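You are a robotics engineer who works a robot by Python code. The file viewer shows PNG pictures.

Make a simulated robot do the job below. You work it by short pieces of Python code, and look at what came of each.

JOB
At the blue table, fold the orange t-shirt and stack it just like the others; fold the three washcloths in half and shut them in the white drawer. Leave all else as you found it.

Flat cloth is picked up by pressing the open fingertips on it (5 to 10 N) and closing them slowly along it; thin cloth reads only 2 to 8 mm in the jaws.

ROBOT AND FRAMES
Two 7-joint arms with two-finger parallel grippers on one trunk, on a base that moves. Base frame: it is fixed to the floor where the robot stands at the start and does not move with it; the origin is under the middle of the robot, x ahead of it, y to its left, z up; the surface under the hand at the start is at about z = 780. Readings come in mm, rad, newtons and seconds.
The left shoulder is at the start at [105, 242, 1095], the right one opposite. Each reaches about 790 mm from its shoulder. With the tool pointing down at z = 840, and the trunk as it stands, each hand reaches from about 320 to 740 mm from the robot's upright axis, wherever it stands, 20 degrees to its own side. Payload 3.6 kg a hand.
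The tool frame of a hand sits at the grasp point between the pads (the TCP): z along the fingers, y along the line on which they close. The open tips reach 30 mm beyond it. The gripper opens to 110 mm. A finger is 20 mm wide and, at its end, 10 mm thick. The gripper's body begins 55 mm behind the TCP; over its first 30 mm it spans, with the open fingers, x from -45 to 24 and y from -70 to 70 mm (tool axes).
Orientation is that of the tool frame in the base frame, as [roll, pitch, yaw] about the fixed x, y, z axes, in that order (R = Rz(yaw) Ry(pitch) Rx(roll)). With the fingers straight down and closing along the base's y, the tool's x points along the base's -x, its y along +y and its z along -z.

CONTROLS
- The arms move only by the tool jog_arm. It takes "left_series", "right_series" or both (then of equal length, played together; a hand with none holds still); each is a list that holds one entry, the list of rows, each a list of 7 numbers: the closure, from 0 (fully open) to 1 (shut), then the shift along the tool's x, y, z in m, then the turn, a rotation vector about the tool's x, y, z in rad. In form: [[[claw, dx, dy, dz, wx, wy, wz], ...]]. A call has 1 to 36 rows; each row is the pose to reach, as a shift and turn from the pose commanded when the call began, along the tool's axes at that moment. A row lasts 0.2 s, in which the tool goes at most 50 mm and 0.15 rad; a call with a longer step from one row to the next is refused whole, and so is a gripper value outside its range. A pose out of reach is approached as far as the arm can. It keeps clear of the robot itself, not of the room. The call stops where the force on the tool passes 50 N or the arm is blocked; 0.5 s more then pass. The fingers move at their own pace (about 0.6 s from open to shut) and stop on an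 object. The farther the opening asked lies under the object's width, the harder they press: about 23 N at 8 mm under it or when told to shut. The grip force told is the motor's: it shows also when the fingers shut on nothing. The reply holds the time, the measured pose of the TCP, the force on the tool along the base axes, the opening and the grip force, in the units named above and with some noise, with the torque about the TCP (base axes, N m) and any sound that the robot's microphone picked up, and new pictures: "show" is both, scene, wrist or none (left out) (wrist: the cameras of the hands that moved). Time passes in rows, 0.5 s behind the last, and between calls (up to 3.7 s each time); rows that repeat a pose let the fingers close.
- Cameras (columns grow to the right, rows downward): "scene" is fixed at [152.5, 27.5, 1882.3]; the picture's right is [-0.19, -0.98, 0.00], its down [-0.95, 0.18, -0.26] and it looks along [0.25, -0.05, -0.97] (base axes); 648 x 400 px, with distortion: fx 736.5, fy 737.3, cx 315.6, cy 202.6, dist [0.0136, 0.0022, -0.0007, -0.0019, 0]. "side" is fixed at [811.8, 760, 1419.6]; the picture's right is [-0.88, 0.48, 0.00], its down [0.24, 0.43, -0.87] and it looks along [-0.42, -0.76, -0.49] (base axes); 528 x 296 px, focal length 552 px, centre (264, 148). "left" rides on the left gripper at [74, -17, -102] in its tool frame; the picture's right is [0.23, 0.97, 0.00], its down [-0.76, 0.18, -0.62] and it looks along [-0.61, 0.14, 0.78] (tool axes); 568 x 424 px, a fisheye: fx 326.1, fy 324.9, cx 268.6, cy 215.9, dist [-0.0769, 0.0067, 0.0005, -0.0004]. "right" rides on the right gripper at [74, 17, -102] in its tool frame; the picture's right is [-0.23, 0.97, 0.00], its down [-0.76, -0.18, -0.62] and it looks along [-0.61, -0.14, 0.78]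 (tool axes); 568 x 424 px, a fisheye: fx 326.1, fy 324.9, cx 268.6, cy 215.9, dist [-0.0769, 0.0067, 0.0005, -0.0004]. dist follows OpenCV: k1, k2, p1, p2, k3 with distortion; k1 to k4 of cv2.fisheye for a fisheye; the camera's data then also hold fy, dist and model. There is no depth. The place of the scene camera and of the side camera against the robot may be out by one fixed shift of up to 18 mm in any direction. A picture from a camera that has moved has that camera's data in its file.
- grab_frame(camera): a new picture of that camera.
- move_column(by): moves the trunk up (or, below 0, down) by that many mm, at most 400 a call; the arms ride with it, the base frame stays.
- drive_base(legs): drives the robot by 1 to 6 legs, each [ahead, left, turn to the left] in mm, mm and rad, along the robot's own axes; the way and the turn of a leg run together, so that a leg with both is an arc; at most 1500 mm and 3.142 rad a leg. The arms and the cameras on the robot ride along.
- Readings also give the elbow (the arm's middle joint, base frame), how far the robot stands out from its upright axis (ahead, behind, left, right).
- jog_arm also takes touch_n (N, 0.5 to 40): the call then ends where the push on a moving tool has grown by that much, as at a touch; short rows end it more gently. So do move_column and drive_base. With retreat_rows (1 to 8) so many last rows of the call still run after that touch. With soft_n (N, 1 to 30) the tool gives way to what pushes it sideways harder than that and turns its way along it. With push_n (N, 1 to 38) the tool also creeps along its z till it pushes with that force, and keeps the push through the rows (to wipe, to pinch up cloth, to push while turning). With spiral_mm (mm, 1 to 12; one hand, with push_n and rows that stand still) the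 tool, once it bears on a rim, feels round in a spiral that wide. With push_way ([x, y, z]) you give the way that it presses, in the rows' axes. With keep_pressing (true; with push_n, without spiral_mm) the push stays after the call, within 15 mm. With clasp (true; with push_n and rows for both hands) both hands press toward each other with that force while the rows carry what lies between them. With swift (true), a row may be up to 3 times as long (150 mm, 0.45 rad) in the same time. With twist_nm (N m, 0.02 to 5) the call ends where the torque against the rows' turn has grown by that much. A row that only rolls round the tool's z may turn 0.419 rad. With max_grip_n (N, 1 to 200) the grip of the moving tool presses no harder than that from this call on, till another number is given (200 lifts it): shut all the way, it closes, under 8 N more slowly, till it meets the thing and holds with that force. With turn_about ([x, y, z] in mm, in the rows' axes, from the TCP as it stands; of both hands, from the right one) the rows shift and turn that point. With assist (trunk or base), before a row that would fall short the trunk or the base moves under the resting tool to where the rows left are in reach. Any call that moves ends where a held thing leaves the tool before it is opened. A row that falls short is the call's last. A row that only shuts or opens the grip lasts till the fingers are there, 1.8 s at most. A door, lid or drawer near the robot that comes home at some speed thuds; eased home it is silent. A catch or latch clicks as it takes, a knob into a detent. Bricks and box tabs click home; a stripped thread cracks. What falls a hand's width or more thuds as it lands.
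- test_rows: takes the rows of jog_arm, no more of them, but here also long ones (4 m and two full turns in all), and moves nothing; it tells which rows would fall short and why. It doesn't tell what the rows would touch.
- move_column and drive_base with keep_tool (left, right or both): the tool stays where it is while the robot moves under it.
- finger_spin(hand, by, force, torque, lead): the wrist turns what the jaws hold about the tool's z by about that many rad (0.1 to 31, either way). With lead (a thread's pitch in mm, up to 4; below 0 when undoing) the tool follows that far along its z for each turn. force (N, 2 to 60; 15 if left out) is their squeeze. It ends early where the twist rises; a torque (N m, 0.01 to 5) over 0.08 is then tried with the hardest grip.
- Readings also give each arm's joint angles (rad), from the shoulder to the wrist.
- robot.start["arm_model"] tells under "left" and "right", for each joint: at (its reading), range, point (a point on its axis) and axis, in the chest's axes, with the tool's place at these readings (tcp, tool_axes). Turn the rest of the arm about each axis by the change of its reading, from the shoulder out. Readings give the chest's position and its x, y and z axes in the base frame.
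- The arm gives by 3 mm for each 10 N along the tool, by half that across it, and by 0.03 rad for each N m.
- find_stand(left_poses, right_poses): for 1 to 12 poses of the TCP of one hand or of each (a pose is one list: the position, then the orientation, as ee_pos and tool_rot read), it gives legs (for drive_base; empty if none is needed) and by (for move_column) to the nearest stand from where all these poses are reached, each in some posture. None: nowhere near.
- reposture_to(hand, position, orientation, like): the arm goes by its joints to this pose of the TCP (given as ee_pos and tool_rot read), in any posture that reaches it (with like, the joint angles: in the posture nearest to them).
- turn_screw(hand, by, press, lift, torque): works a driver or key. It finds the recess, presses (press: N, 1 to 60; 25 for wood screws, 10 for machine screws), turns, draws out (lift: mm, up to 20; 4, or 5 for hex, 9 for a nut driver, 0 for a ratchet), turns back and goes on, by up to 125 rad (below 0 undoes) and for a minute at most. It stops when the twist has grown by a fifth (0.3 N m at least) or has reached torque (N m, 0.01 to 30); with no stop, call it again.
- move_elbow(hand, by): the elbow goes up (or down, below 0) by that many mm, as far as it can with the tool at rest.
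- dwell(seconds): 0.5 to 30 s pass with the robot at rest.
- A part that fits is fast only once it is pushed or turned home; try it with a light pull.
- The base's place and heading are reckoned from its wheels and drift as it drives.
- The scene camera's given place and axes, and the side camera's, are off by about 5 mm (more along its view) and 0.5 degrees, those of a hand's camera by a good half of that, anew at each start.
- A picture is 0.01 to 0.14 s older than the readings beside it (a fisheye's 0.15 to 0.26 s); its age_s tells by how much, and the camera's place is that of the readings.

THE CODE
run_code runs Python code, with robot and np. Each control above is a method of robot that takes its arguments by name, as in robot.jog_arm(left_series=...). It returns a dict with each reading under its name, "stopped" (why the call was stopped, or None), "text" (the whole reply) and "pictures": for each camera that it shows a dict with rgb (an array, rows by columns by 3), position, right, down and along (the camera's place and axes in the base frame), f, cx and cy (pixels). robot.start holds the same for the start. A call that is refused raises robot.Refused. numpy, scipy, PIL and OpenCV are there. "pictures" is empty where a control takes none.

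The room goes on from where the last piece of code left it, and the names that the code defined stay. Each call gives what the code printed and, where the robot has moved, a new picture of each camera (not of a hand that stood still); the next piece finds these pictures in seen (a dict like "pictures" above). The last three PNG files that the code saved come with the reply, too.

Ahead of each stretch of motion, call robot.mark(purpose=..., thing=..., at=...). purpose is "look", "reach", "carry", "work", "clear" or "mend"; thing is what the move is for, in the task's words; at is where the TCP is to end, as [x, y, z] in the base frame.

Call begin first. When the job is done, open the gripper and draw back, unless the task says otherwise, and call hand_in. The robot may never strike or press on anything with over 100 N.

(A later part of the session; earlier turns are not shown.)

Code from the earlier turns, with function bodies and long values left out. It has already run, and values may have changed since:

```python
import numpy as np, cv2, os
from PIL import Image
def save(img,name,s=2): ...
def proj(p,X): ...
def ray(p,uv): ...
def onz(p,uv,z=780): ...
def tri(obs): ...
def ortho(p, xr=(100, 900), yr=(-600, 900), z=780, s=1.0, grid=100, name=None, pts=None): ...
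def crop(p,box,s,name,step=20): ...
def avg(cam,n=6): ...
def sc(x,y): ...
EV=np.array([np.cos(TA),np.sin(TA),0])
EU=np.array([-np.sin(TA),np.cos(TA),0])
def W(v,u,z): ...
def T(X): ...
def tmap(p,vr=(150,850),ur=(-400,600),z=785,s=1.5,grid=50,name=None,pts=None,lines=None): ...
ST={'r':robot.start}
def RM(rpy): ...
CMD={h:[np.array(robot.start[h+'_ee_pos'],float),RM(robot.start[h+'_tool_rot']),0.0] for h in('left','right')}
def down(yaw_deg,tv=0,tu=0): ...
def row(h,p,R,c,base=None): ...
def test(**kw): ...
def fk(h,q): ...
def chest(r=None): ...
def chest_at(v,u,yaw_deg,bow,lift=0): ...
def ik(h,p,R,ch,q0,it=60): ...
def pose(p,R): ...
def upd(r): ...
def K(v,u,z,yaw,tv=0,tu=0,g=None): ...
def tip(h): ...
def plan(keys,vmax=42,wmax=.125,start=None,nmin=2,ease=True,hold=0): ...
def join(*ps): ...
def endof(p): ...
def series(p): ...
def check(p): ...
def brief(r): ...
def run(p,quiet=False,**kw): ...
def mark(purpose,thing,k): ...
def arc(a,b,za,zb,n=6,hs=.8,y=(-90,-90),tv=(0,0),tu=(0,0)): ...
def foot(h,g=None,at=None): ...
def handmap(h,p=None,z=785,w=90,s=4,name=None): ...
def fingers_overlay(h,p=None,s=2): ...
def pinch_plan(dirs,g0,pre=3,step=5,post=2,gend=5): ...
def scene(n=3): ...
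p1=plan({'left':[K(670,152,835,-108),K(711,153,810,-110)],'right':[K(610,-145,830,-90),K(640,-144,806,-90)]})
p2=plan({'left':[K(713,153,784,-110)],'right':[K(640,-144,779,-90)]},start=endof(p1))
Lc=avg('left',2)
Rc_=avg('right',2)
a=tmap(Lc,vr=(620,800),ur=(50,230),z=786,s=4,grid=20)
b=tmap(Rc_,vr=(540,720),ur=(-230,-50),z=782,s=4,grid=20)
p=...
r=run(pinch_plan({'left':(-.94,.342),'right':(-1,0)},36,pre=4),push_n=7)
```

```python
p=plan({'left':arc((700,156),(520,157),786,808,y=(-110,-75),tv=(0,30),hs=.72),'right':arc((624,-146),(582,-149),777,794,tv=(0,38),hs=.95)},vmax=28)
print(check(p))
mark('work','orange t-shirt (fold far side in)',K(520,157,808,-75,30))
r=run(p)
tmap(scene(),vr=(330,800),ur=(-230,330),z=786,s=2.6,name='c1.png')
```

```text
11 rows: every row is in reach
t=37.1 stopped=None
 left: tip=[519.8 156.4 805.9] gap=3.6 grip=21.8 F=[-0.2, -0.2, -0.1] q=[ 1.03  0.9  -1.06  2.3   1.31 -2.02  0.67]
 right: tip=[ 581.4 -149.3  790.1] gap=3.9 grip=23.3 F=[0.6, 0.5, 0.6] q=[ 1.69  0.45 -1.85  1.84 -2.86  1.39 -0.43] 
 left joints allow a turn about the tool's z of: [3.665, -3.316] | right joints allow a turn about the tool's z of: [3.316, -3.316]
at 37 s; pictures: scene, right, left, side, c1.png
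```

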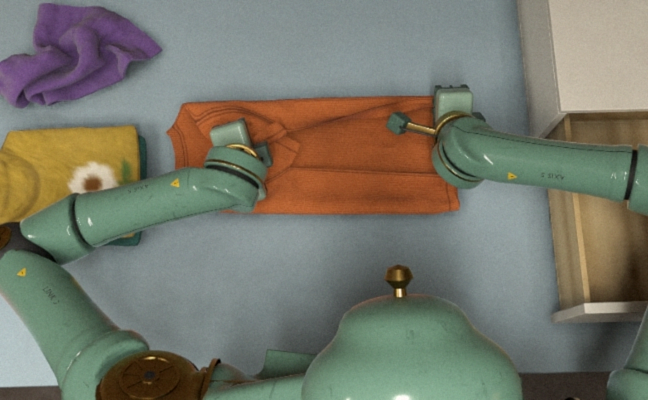

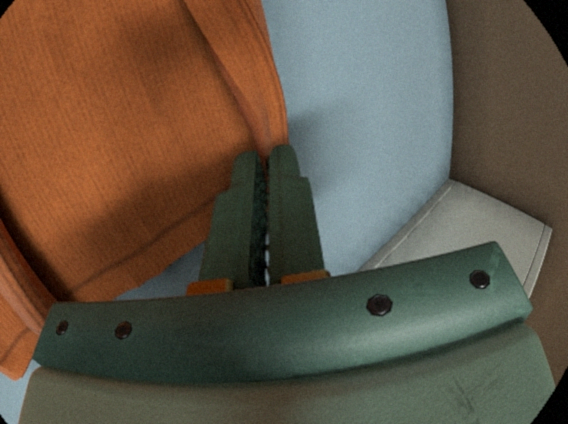

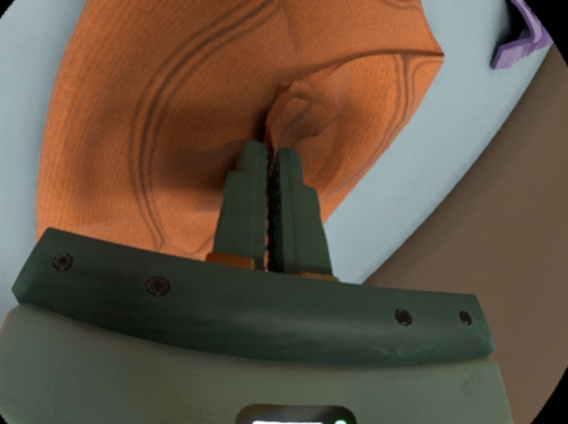

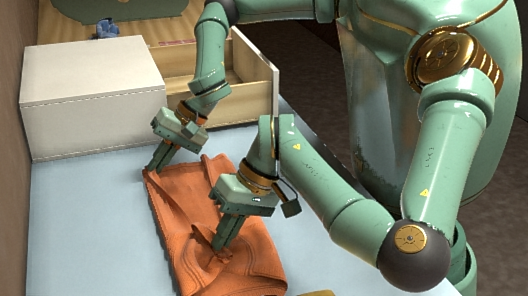

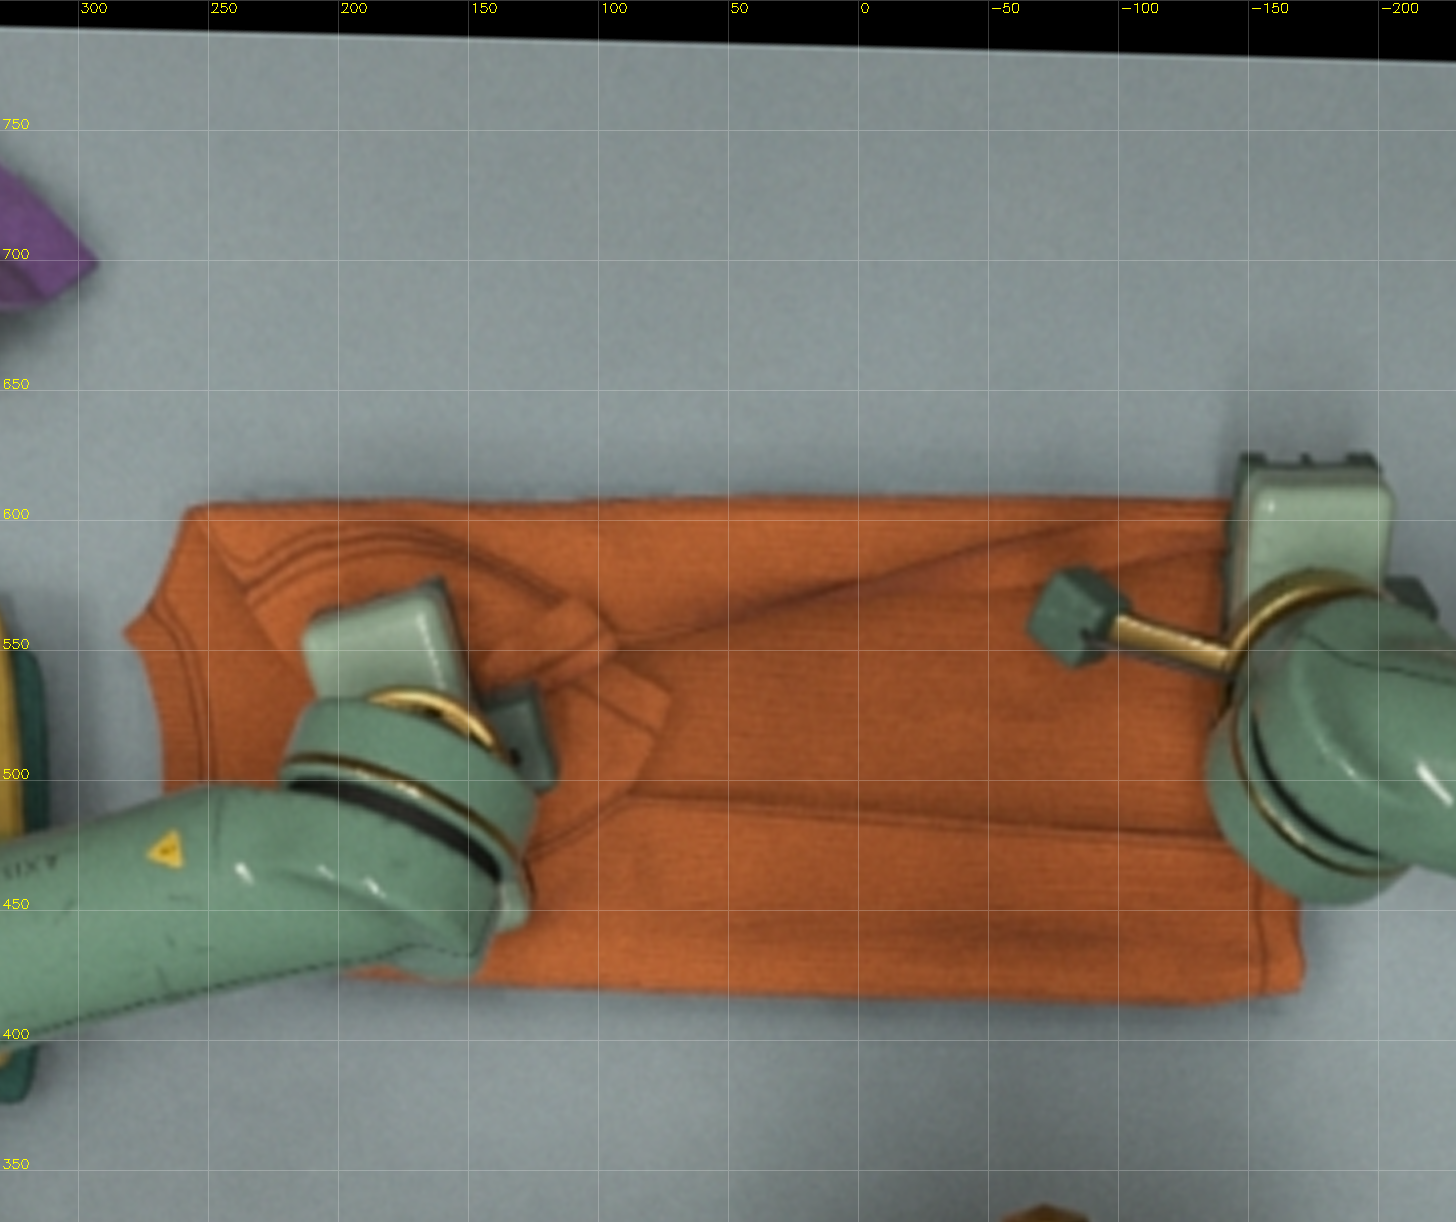

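```python
a0=plan({'left':[K(497,157,809,-75,28)],'right':[K(560,-149,794,-90,38)]},nmin=2)
a=plan({'left':[K(496,157,810,-75,26,g=18)],'right':[K(559,-149,795,-90,38,g=18)]},nmin=2,start=endof(a0))
b=plan({'left':[K(448,154,812,-75,10,g=18),K(440,170,885,-70,0,g=36)],'right':[K(510,-149,797,-90,30,g=18),K(460,-160,870,-70,5,g=36)]},start=endof(a),vmax=30)
p=join(a0,a,b); c_=check(p); print(c_)
if 'every row' in c_:
    mark('work','orange t-shirt (lay far side down)',K(497,157,809,-75,28))
    r=run(a0,quiet=True)
    mark('clear','orange t-shirt',K(440,170,885,-70))
    r=run(join(a,b))
    tmap(scene(),vr=(330,800),ur=(-230,330),z=792,s=2.6,name='c1.png')
```

```text
12 rows: every row is in reach
t=44.4 stopped=None
 left: tip=[440.3 170.4 885.1] gap=36.8 grip=0.1 F=[-0.3, 0.4, -0.1] q=[ 1.47  0.98 -1.15  2.27  2.32 -2.24  0.96]
 right: tip=[ 459.4 -160.4  870.7] gap=37.0 grip=0.1 F=[0.2, -0.1, -0.2] q=[ 2.04  0.52 -1.86  1.96 -1.99  1.57 -1.1 ] 
 left joints allow a turn about the tool's z of: [4.363, -2.269] | right joints allow a turn about the tool's z of: [4.538, -1.92]
at 44 s; pictures: scene, right, left, side, c1.png
```

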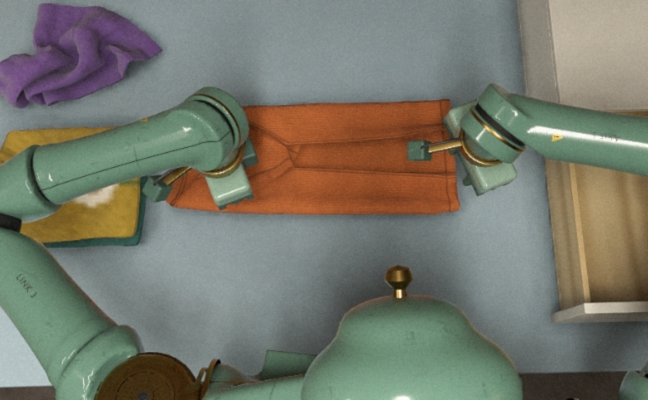

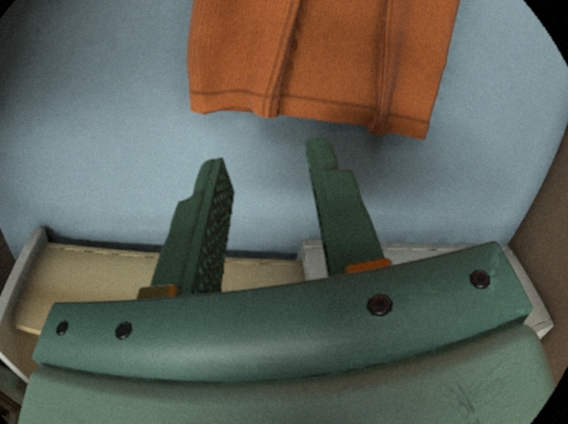

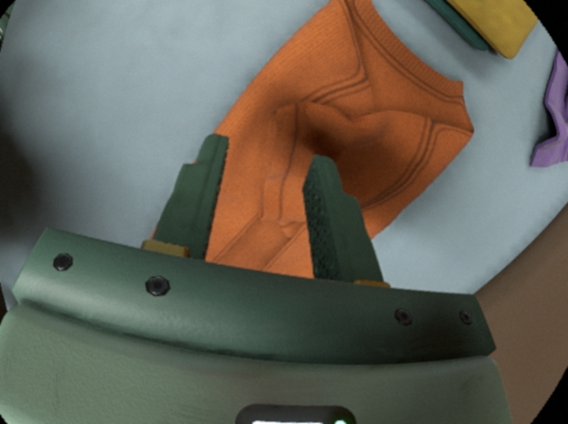

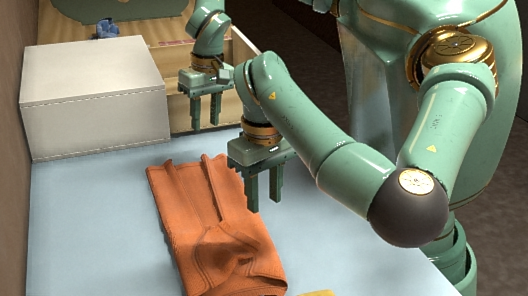

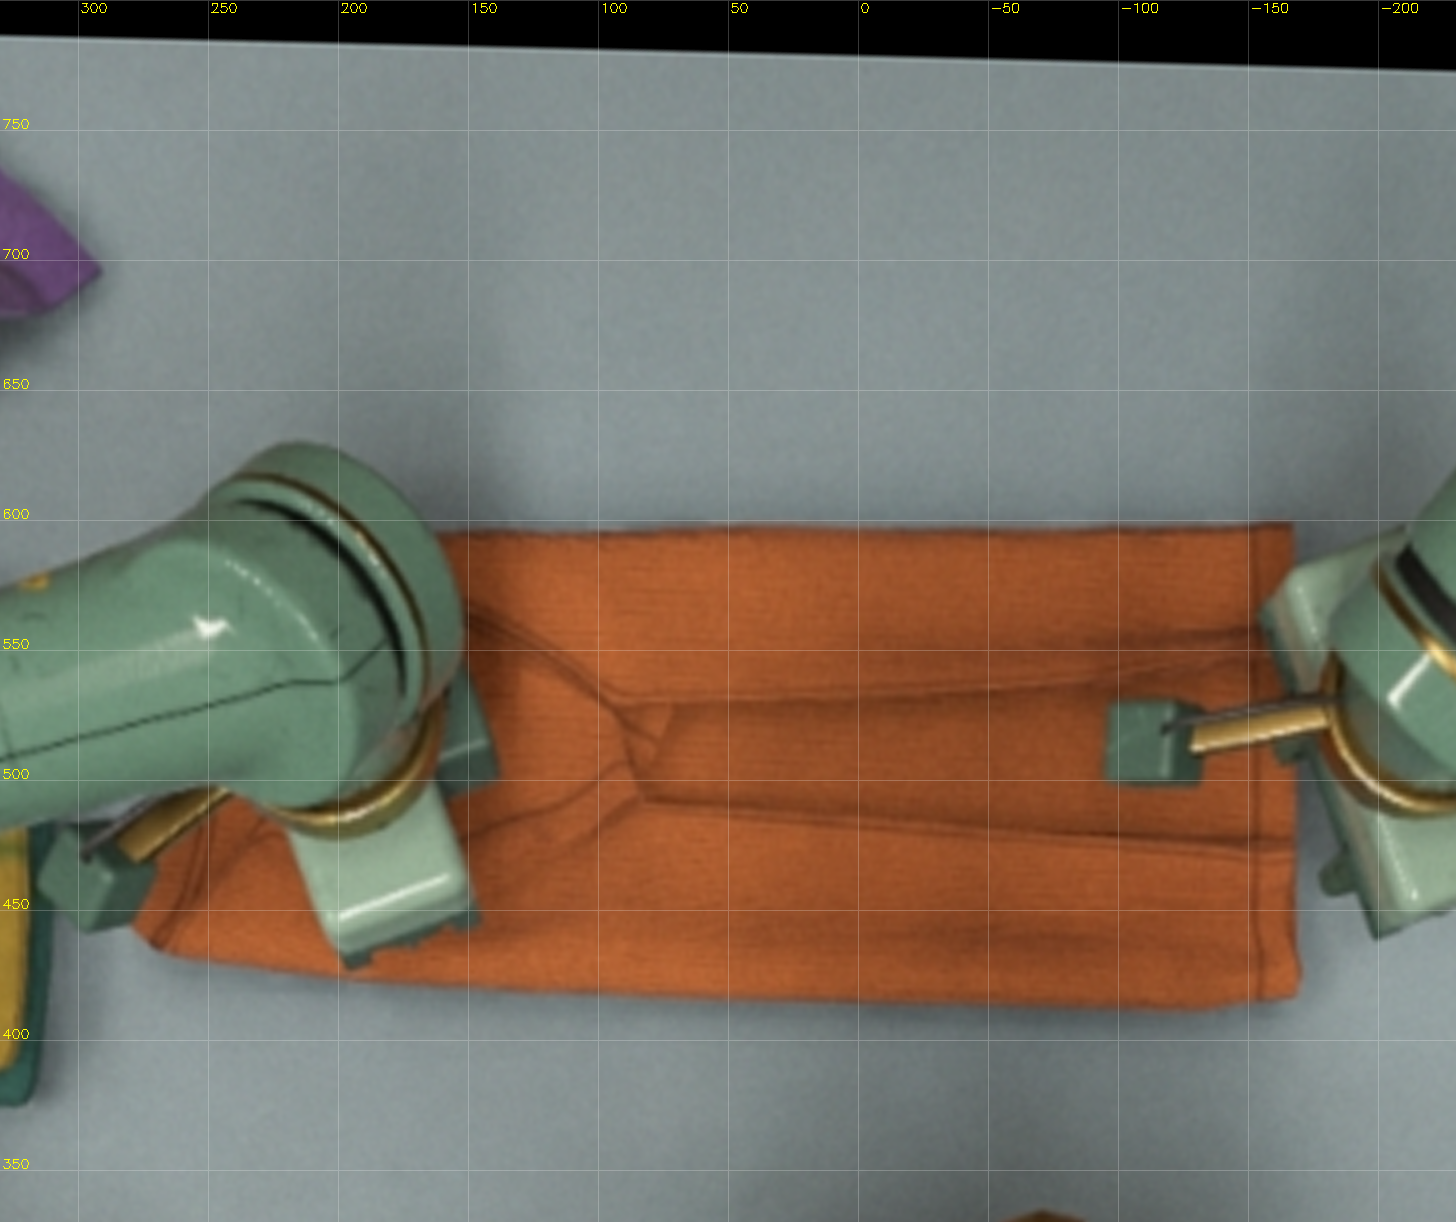

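```python
Dc=avg('side',4); Lc=avg('left',2); Rc_=avg('right',2)
crop(Dc,(120,135,320,296),7,'c1.png')
crop(Rc_,(160,0,480,170),4.5,'c2.png')
tmap(Lc,vr=(380,640),ur=(20,330),z=792,s=4,grid=25,name='c3.png')
```

```text
at 44 s; pictures: c1.png, c2.png, c3.png
```

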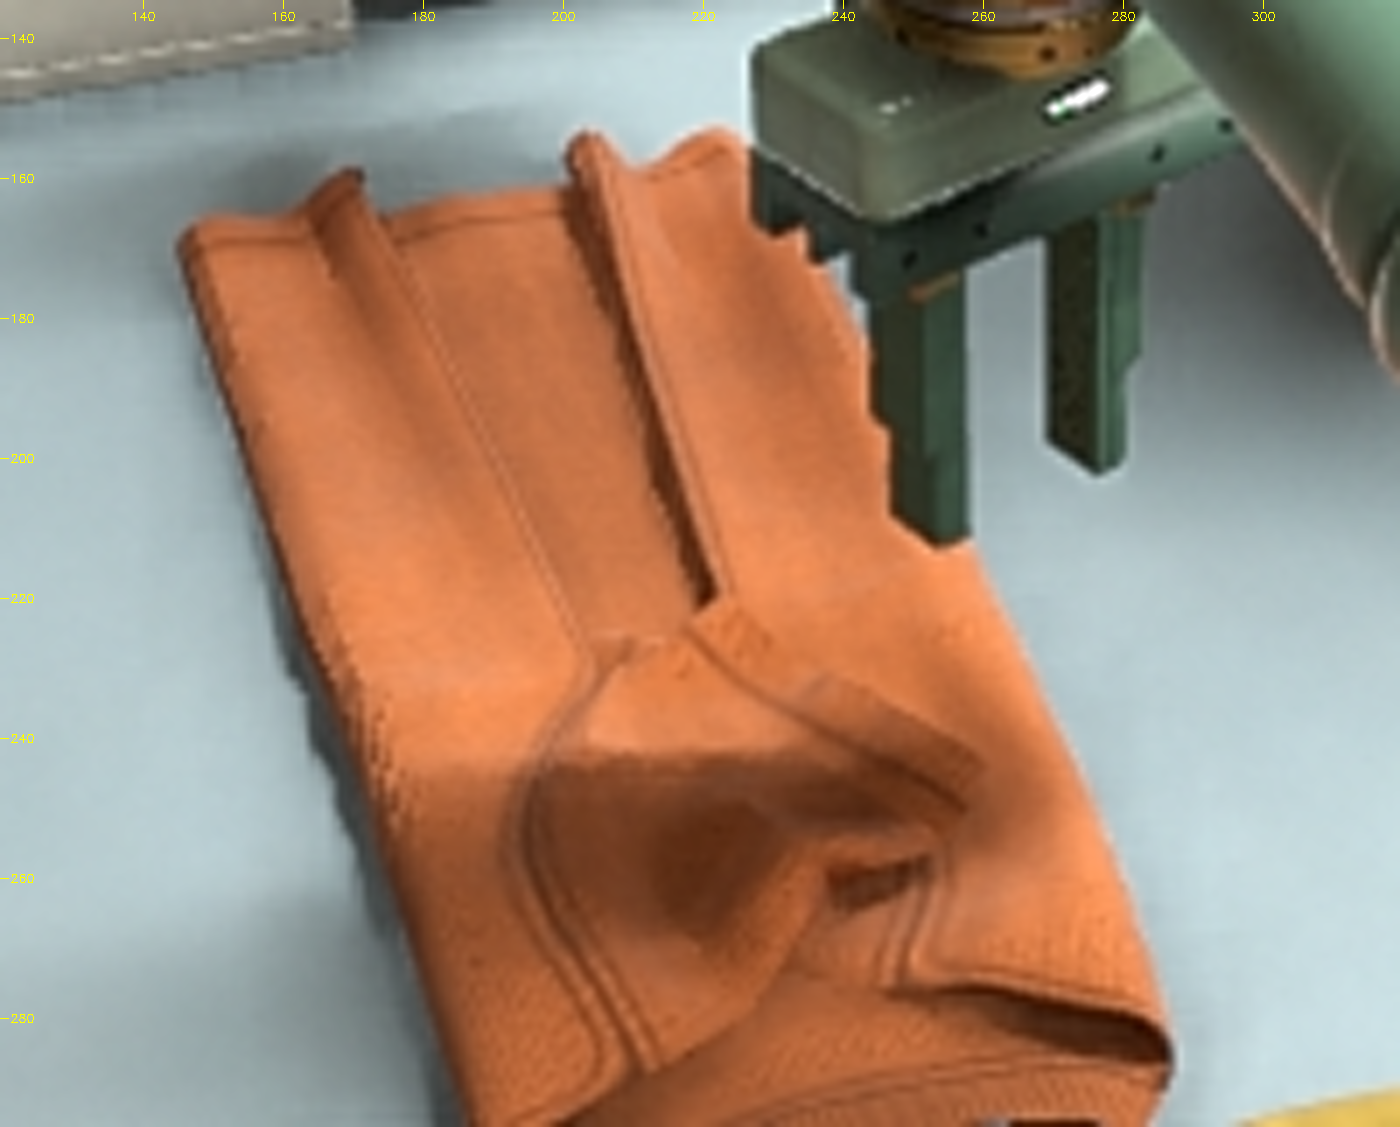

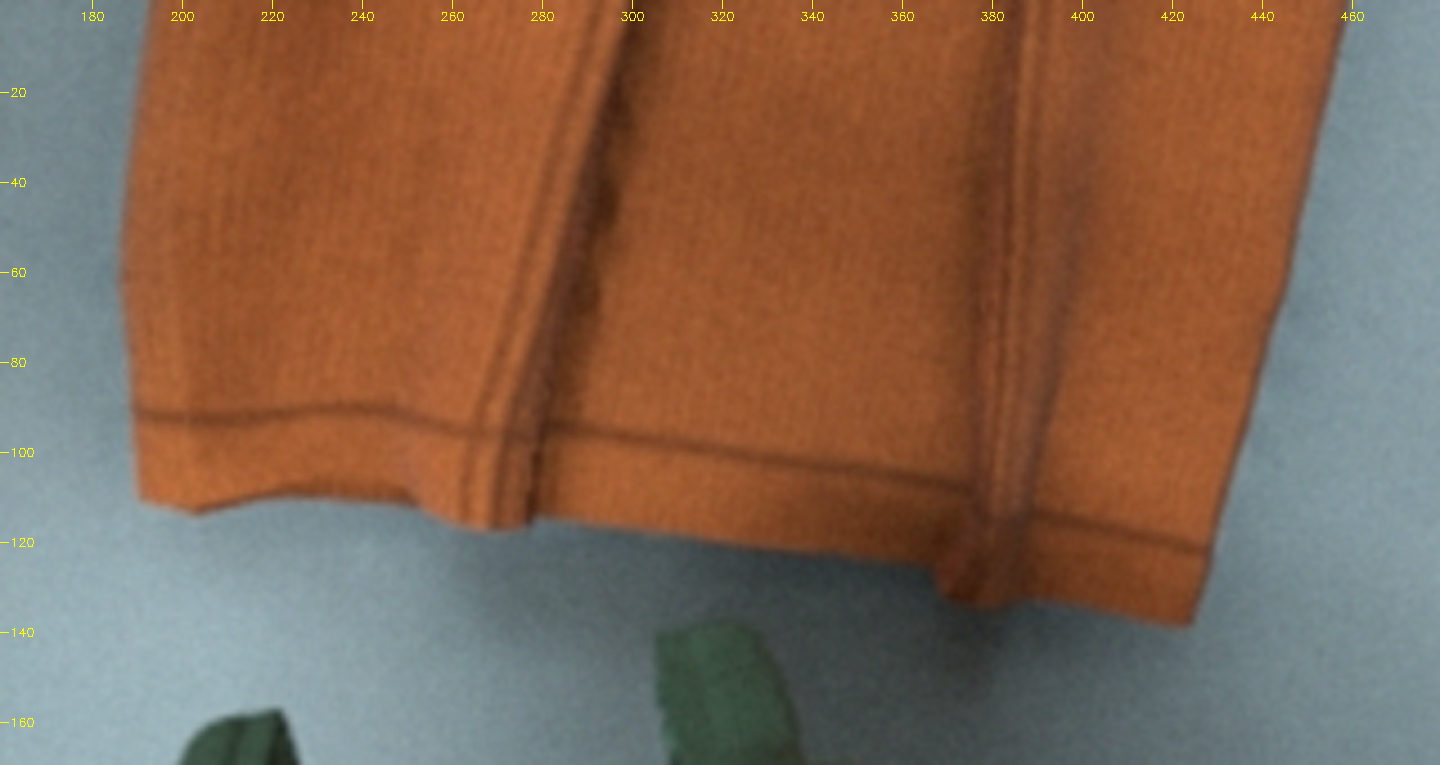

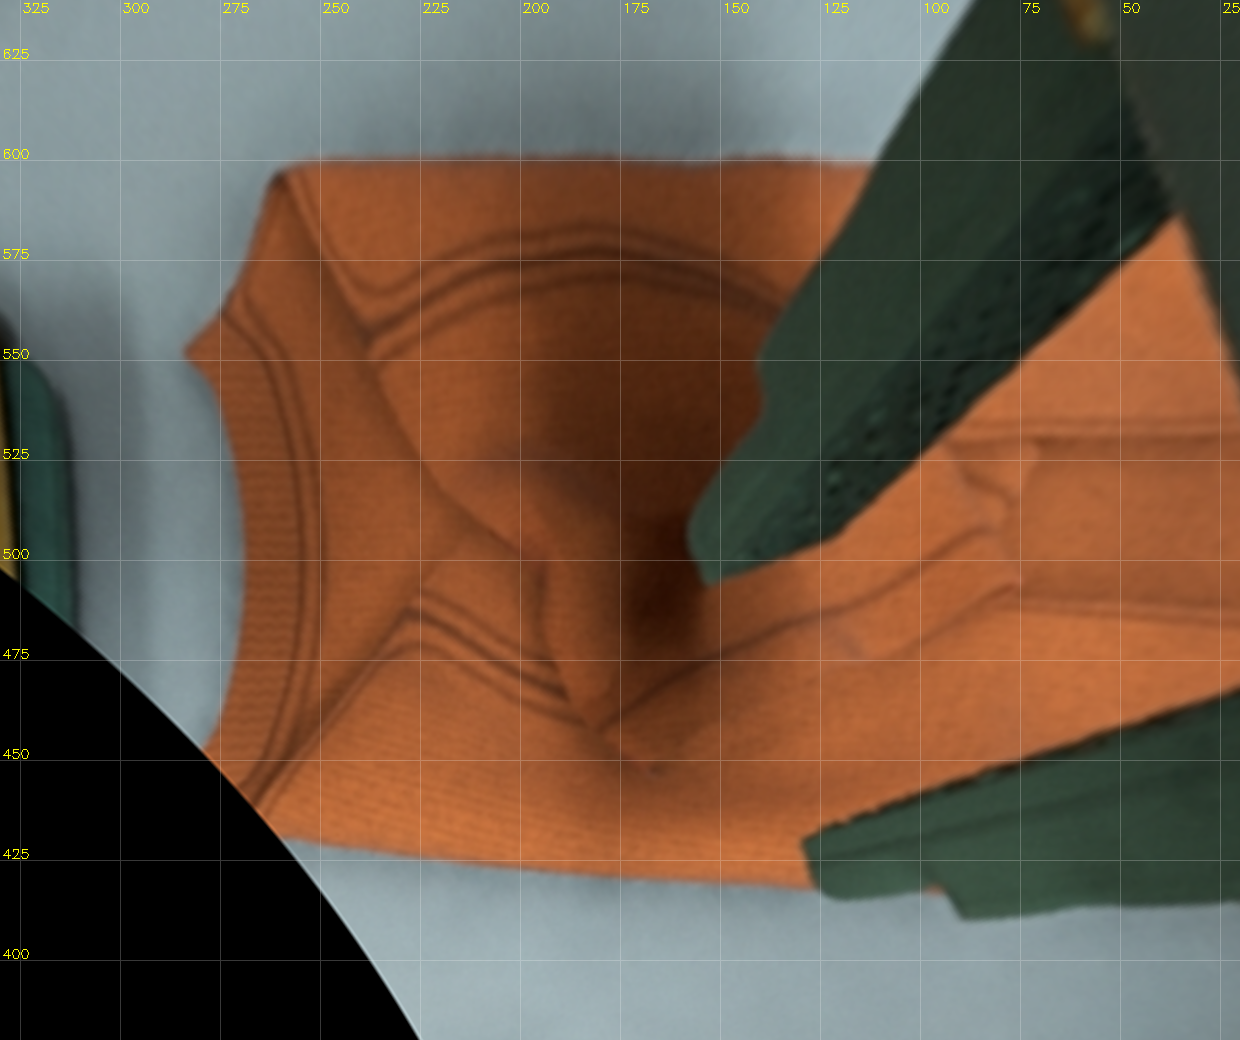

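```python
tmap(Rc_,vr=(380,640),ur=(-230,-70),z=786,s=4,grid=20,name='c1.png')
p1=plan({'left':[K(540,20,880,-125,g=44),K(572,-120,840,-175),K(573,-135,800,-180)],'right':[K(440,-145,865,-35,g=44),K(438,-137,830,-4),K(438,-135,797,0)]})
print(check(p1))
p2=plan({'left':[K(573,-135,786,-180),K(573,-115,786,-180),K(573,-100,850,-180,0,-5),K(573,-55,905,-180,0,-10)],'right':[K(438,-135,782,0),K(438,-115,782,0),K(438,-100,846,0,0,-5),K(438,-55,901,0,0,-10)]},start=endof(p1))
print(check(join(p1,p2)))
```

```text
17 rows: every row is in reach
23 rows: every row is in reach
at 44 s; pictures: scene, side, c1.png
```

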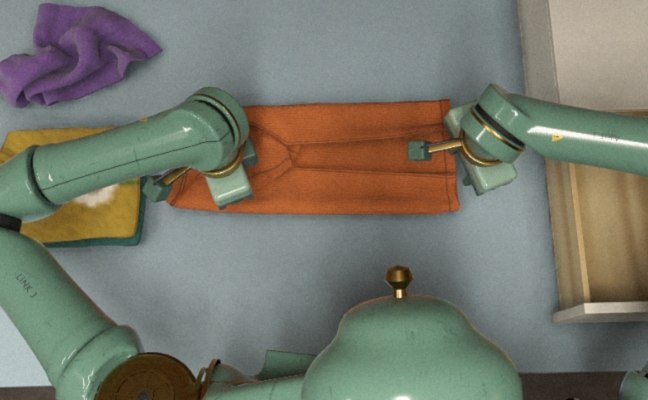

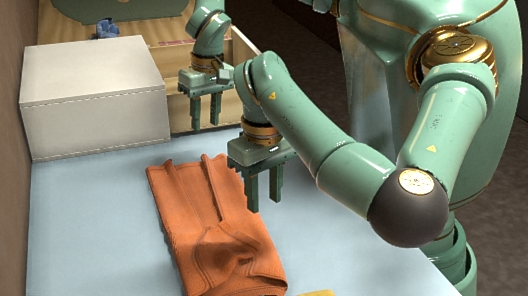

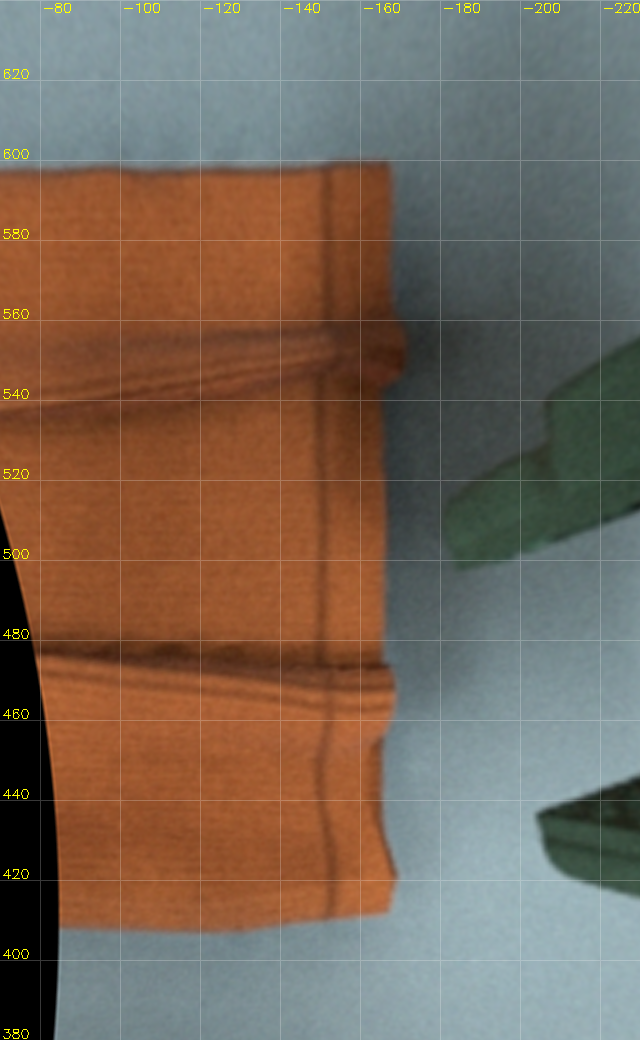

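```python
p1=plan({'left':[K(545,20,880,-130,g=44),K(574,-118,842,-176),K(574,-133,803,-180)],'right':[K(438,-145,865,-33,g=44),K(437,-135,832,-4),K(438,-133,799,0)]})
print(check(p1))
mark('reach','orange t-shirt (hem corners)',K(574,-133,803,-180))
r=run(p1)
```

```text
17 rows: every row is in reach
t=48.3 stopped=None
 left: tip=[ 573.4 -133.6  802.6] gap=42.8 grip=0.1 F=[0.1, 0.5, 0.0] q=[ 1.4  -0.21 -0.99  0.86  1.59 -2.19 -1.36]
 right: tip=[ 438.9 -133.9  798.9] gap=43.0 grip=0.1 F=[0.4, -0.4, 0.1] q=[ 1.97  0.39 -2.    1.92 -1.95  1.39 -2.18] 
 left joints allow a turn about the tool's z of: [1.571, -4.363] | right joints allow a turn about the tool's z of: [5.76, -0.873]
at 48 s; pictures: scene, right, left, side
```

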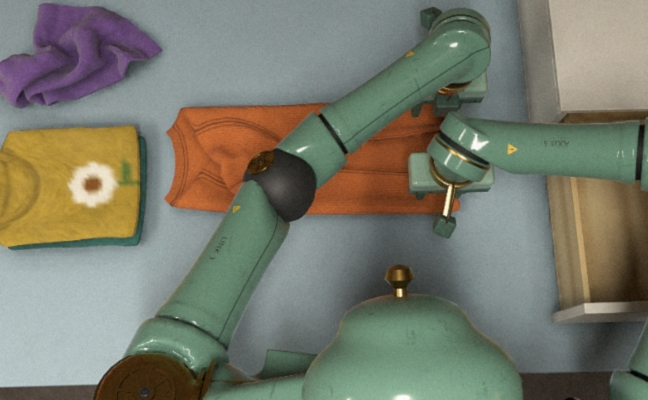

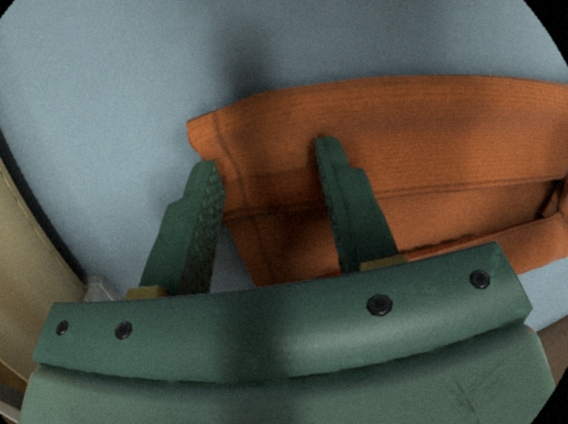

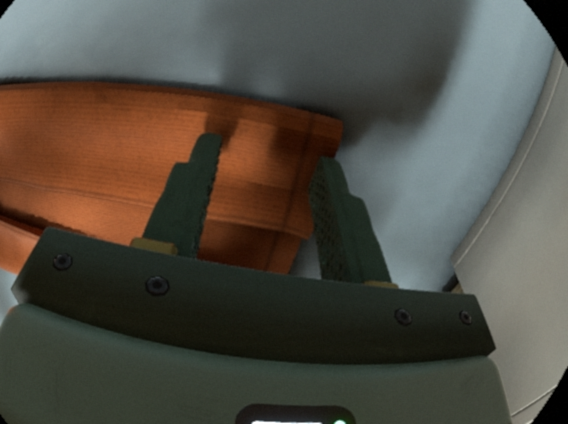

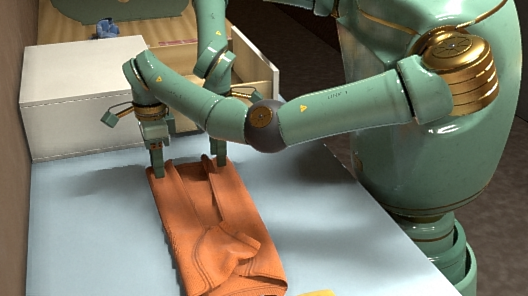

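```python
Image.fromarray(np.hstack([handmap('left',z=790,w=80),handmap('right',z=786,w=80)])).save('c1.png')
```

```text
at 48 s; pictures: c1.png
```

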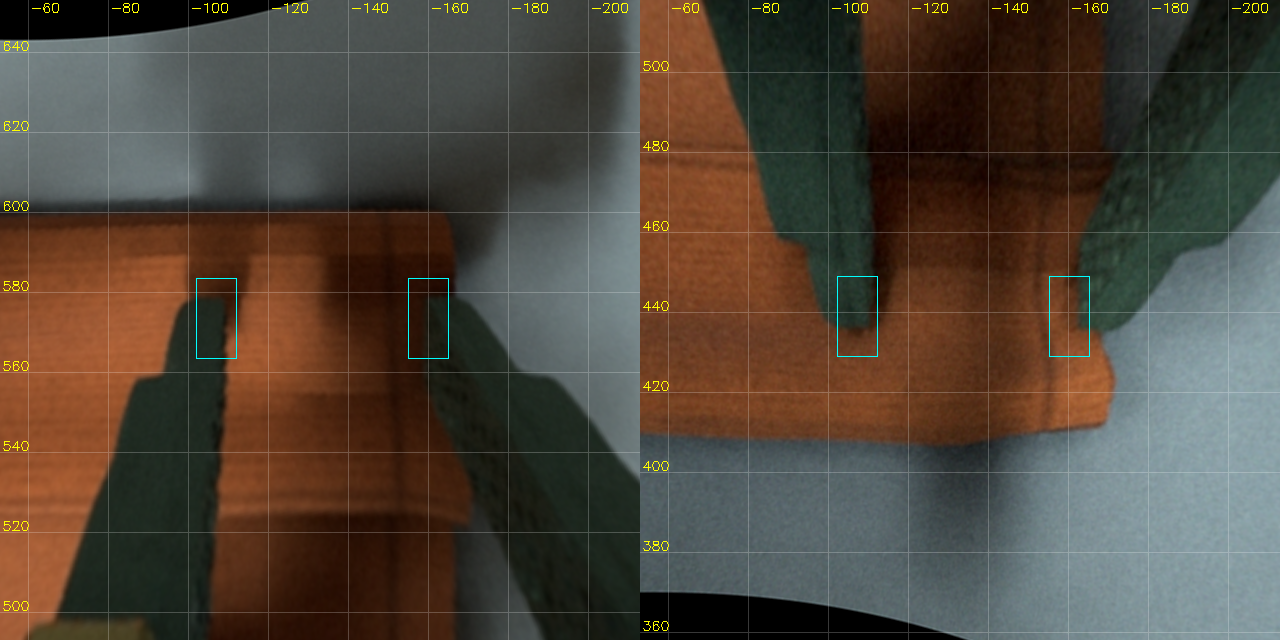

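```python
def pinch_plan(dirs,g0,pre=4,step=5,post=2,gend=5,drop=0,shift=None):
    out={}; gs=list(np.arange(g0-step,gend,-step))
    for h,d in dirs.items():
        p0,R,c=CMD[h]; dd=d[0]*EV+d[1]*EU
        p=p0+R[:,2]*(drop[h] if isinstance(drop,dict) else drop)
        if shift and h in shift: p=p+shift[h][0]*EV+shift[h][1]*EU
        L=[(p,R,c)]*pre+[(p+dd*(g0-g)/2,R,1-g/110) for g in gs]
        L+=[(p+dd*(g0-gend)/2,R,1.0)]*(1+post); out[h]=L
    return out
mark('work','orange t-shirt (pinch hem corners)',K(574,-115,786,-180))
r=run(pinch_plan({'left':(0,1),'right':(0,1)},43,pre=6,gend=7,drop=9,shift={'left':(1,1),'right':(-2,1)}),push_n=8)
```

```text
t=51.8 stopped=None
 left: tip=[ 573.9 -115.7  787.6] gap=7.5 grip=16.9 F=[-1.9, -1.8, 7.8] q=[ 1.35 -0.14 -0.99  0.94  1.59 -2.18 -1.36]
 right: tip=[ 437.1 -114.4  781.9] gap=7.6 grip=19.0 F=[0.1, -1.9, 6.8] q=[ 1.93  0.32 -2.01  1.88 -1.98  1.37 -2.12] 
 left joints allow a turn about the tool's z of: [1.571, -4.363] | right joints allow a turn about the tool's z of: [5.585, -0.873]
at 52 s; pictures: scene, right, left, side
```

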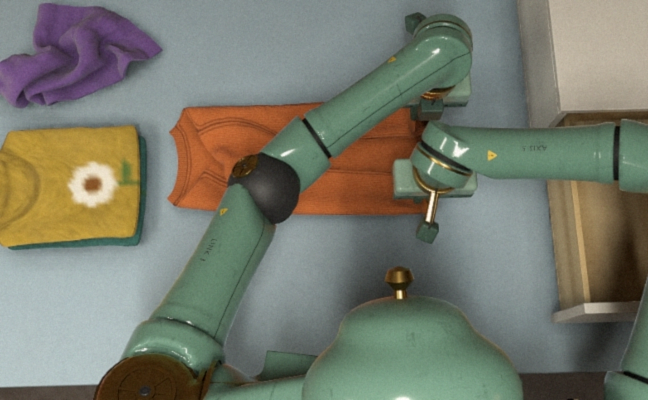

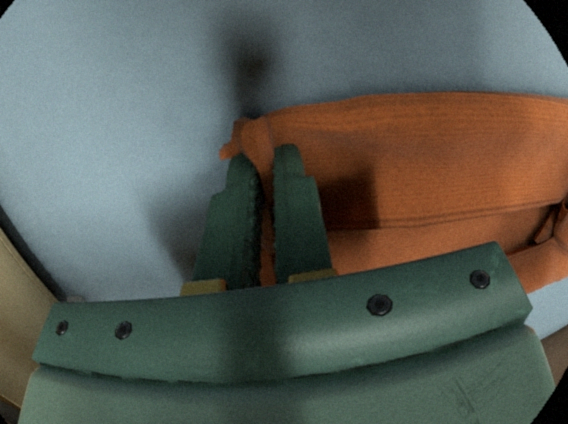

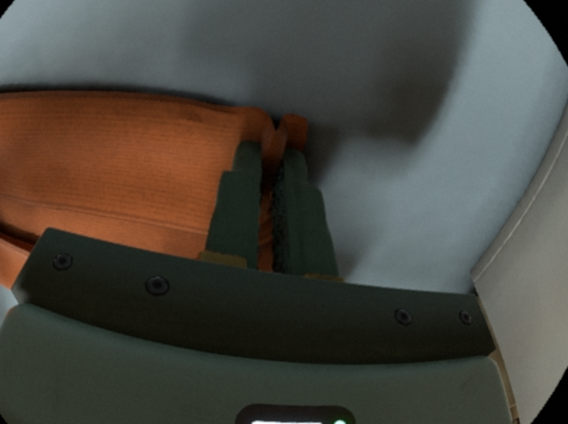

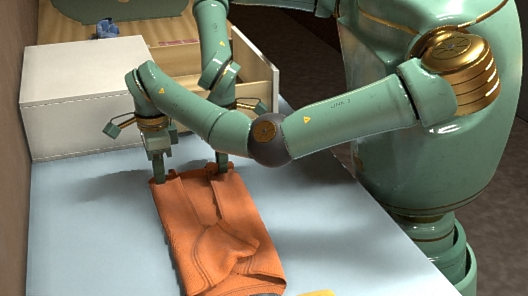

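```python
def basepose():
    x,y,h=ST['r']['robot x, y, heading']; t=T(np.array([x,y,0.])); return t[0],t[1],h
def leg(dv,du,dh=0):
    h=basepose()[2]+dh/2; d=dv*EV+du*EU
    return [float(d[0]*np.cos(h)+d[1]*np.sin(h)),float(-d[0]*np.sin(h)+d[1]*np.cos(h)),float(dh)]
p=plan({'left':[K(575,-102,842,-180,0,-4),K(575,-58,895,-180,0,-10)],'right':[K(436,-101,837,0,0,-4),K(436,-58,890,0,0,-10)]},vmax=32)
print(check(p))
mark('work','orange t-shirt (fold hem to collar)',K(575,196,812,-180,0,-30))
r=run(p)
print(basepose(),leg(0,200))
r=upd(robot.drive_base(legs=[leg(0,200)])); brief(r); print(basepose())
```

```text
5 rows: every row is in reach
t=54.0 stopped=None
 left: tip=[575.4 -56.6 892. ] gap=7.2 grip=16.0 F=[-1.2, 0.3, -0.1] q=[ 1.43  0.14 -0.91  1.37  2.01 -2.4  -1.1 ]
 right: tip=[436.9 -58.  888. ] gap=7.6 grip=18.6 F=[1.4, -0.1, -0.3] q=[ 2.16  0.06 -1.91  1.72 -1.78  1.67 -2.24] 
 left joints allow a turn about the tool's z of: [2.094, -4.887] | right joints allow a turn about the tool's z of: [5.76, -0.698]
(np.float64(3.3023093238185037), np.float64(-6.5524616084202565), -0.298) [-27.053686411311183, 198.16179765928254, 0.0]
t=56.1 stopped=None
 left: tip=[575.  140.2 891.7] gap=7.2 grip=16.4 F=[-1.2, 0.1, -0.1] q=[ 1.43  0.14 -0.91  1.37  2.01 -2.4  -1.1 ]
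 right: tip=[435.5 139.  887.6] gap=7.6 grip=17.9 F=[1.6, -0.3, -0.3] q=[ 2.16  0.06 -1.91  1.73 -1.78  1.67 -2.24] 
 
(np.float64(-1.2001142393561035), np.float64(197.29941643555992), -0.303)
at 56 s; pictures: scene, right, left, side
```

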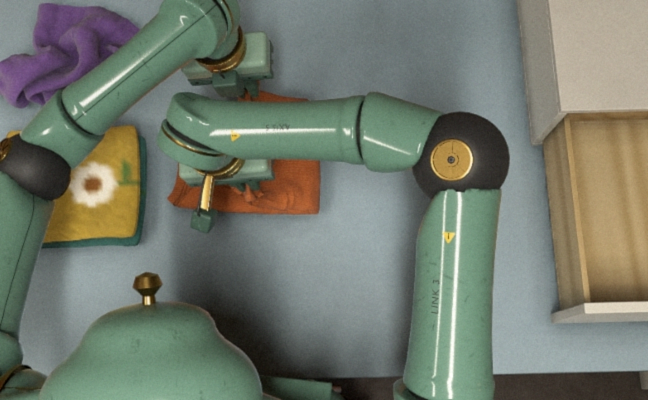

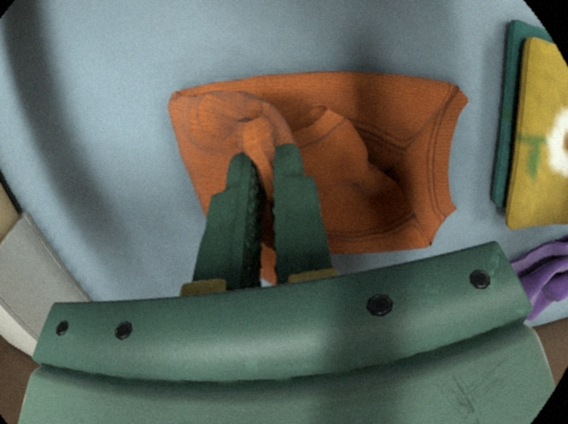

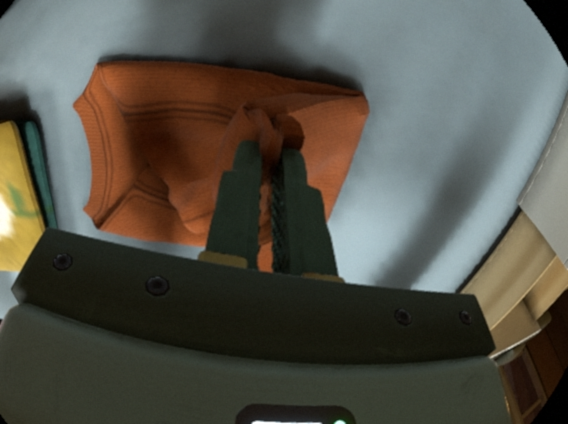

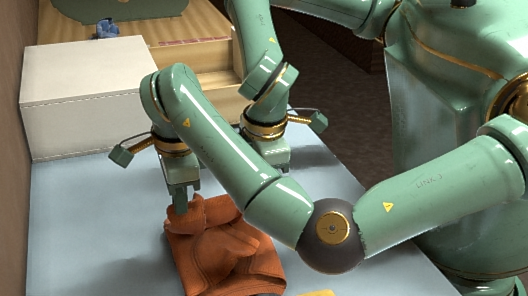

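```python
Sx=scene()
a=tmap(Sx,vr=(380,640),ur=(0,340),z=790,s=2.2,grid=20)
b=tmap(seen['right'],vr=(380,640),ur=(0,340),z=786,s=2.2,grid=20)
c=tmap(seen['left'],vr=(380,640),ur=(0,340),z=790,s=2.2,grid=20)
Image.fromarray(np.vstack([np.hstack([b,c]),np.hstack([a,a*0])])).save('c1.png')
tmap(Sx,vr=(150,800),ur=(-480,-200),z=896,s=1.6,grid=20,name='c2.png')
```

```text
at 56 s; pictures: c1.png, c2.png
```

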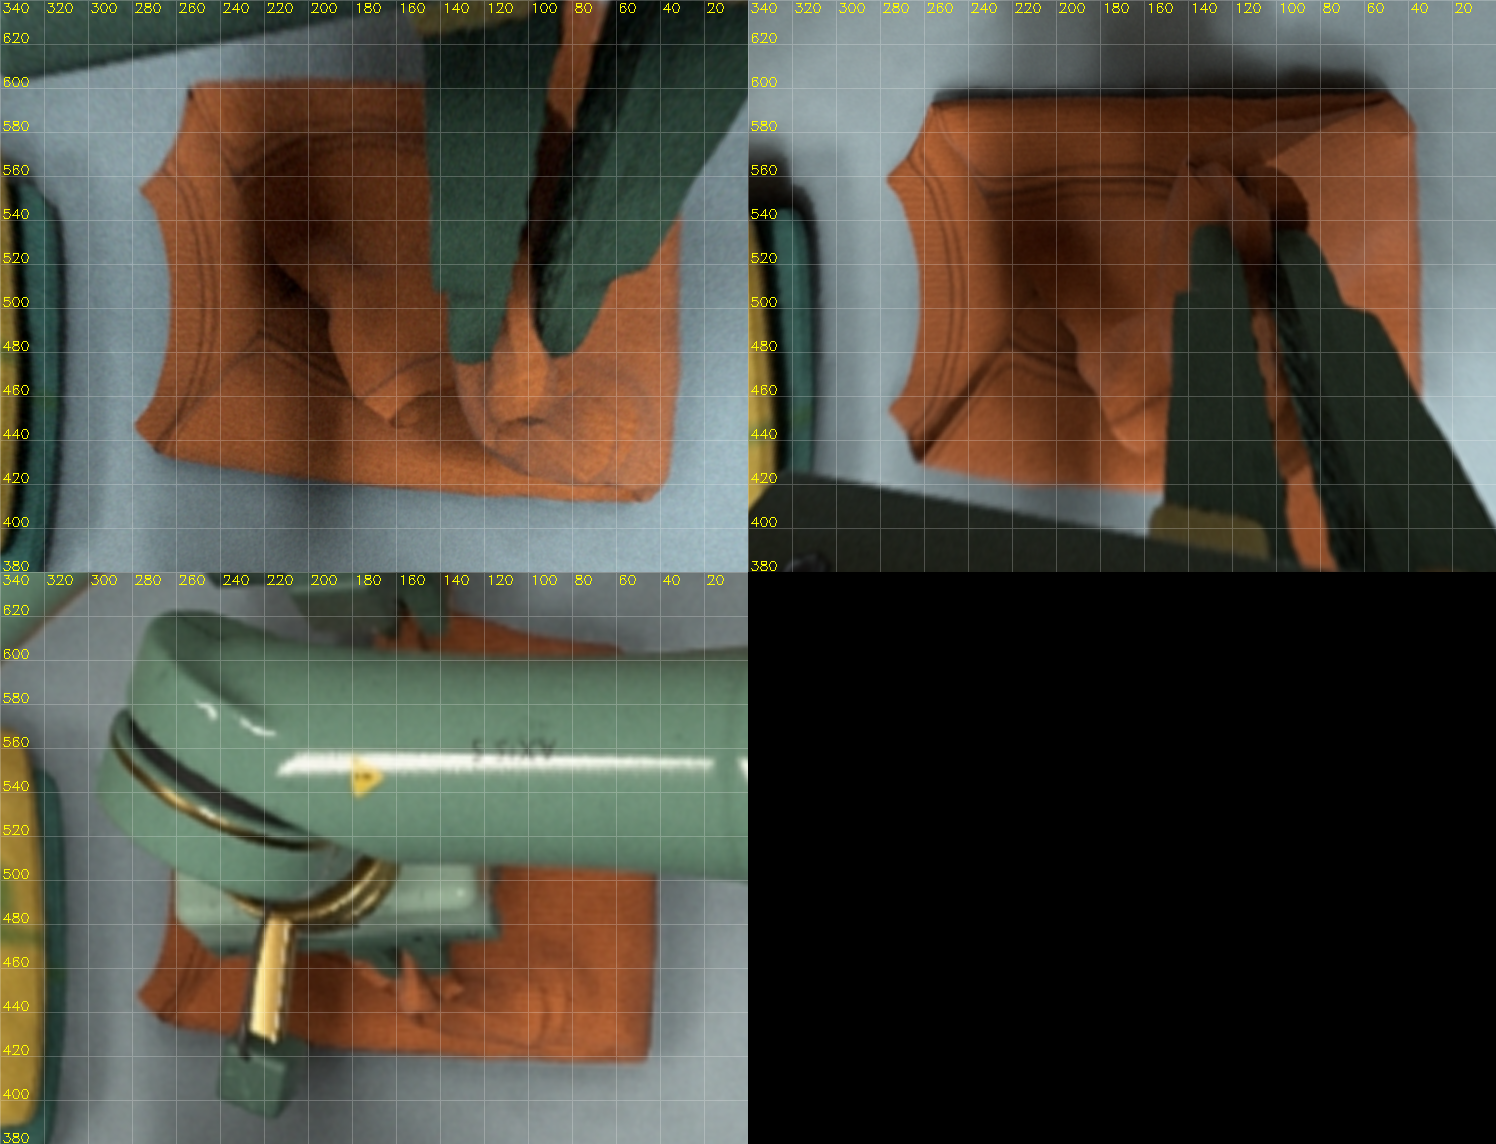

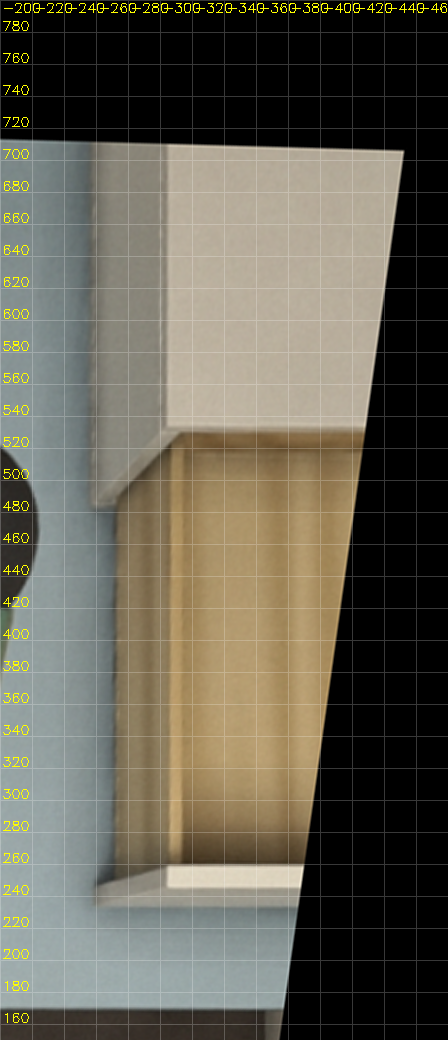

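```python
a0=plan({'left':[K(579,180,855,-180,0,-22),K(581,200,817,-180,0,-30)],'right':[K(441,180,851,0,0,-22),K(443,200,813,0,0,-30)]},vmax=30)
a=plan({'left':[K(581,201,818,-180,0,-30,g=22)],'right':[K(443,201,814,0,0,-30,g=22)]},nmin=2,start=endof(a0))
b=plan({'left':[K(581,255,817,-180,0,-24,g=22),K(590,290,900,-170,0,-8,g=44)],'right':[K(443,255,813,0,0,-24,g=22),K(425,270,895,-5,0,-8,g=44)]},start=endof(a),vmax=30)
c_=check(join(a0,a,b)); print(c_)
if 'every row' in c_:
    mark('work','orange t-shirt (fold hem to collar)',K(581,200,817,-180,0,-30))
    r=run(a0)
    tmap(scene(),vr=(380,640),ur=(0,340),z=795,s=3,grid=20,name='c1.png')
```

```text
13 rows: right hand would fall short: row 9, 10 (row 9: joint 2, 5 at its end (1 is at the shoulder); short by 17.0 mm and 0.035 rad; the last pose is in reach with the trunk moved by -50.0 mm; with assist the robot looks for a place from which the rows are in reach)
at 56 s; pictures: scene, side
```

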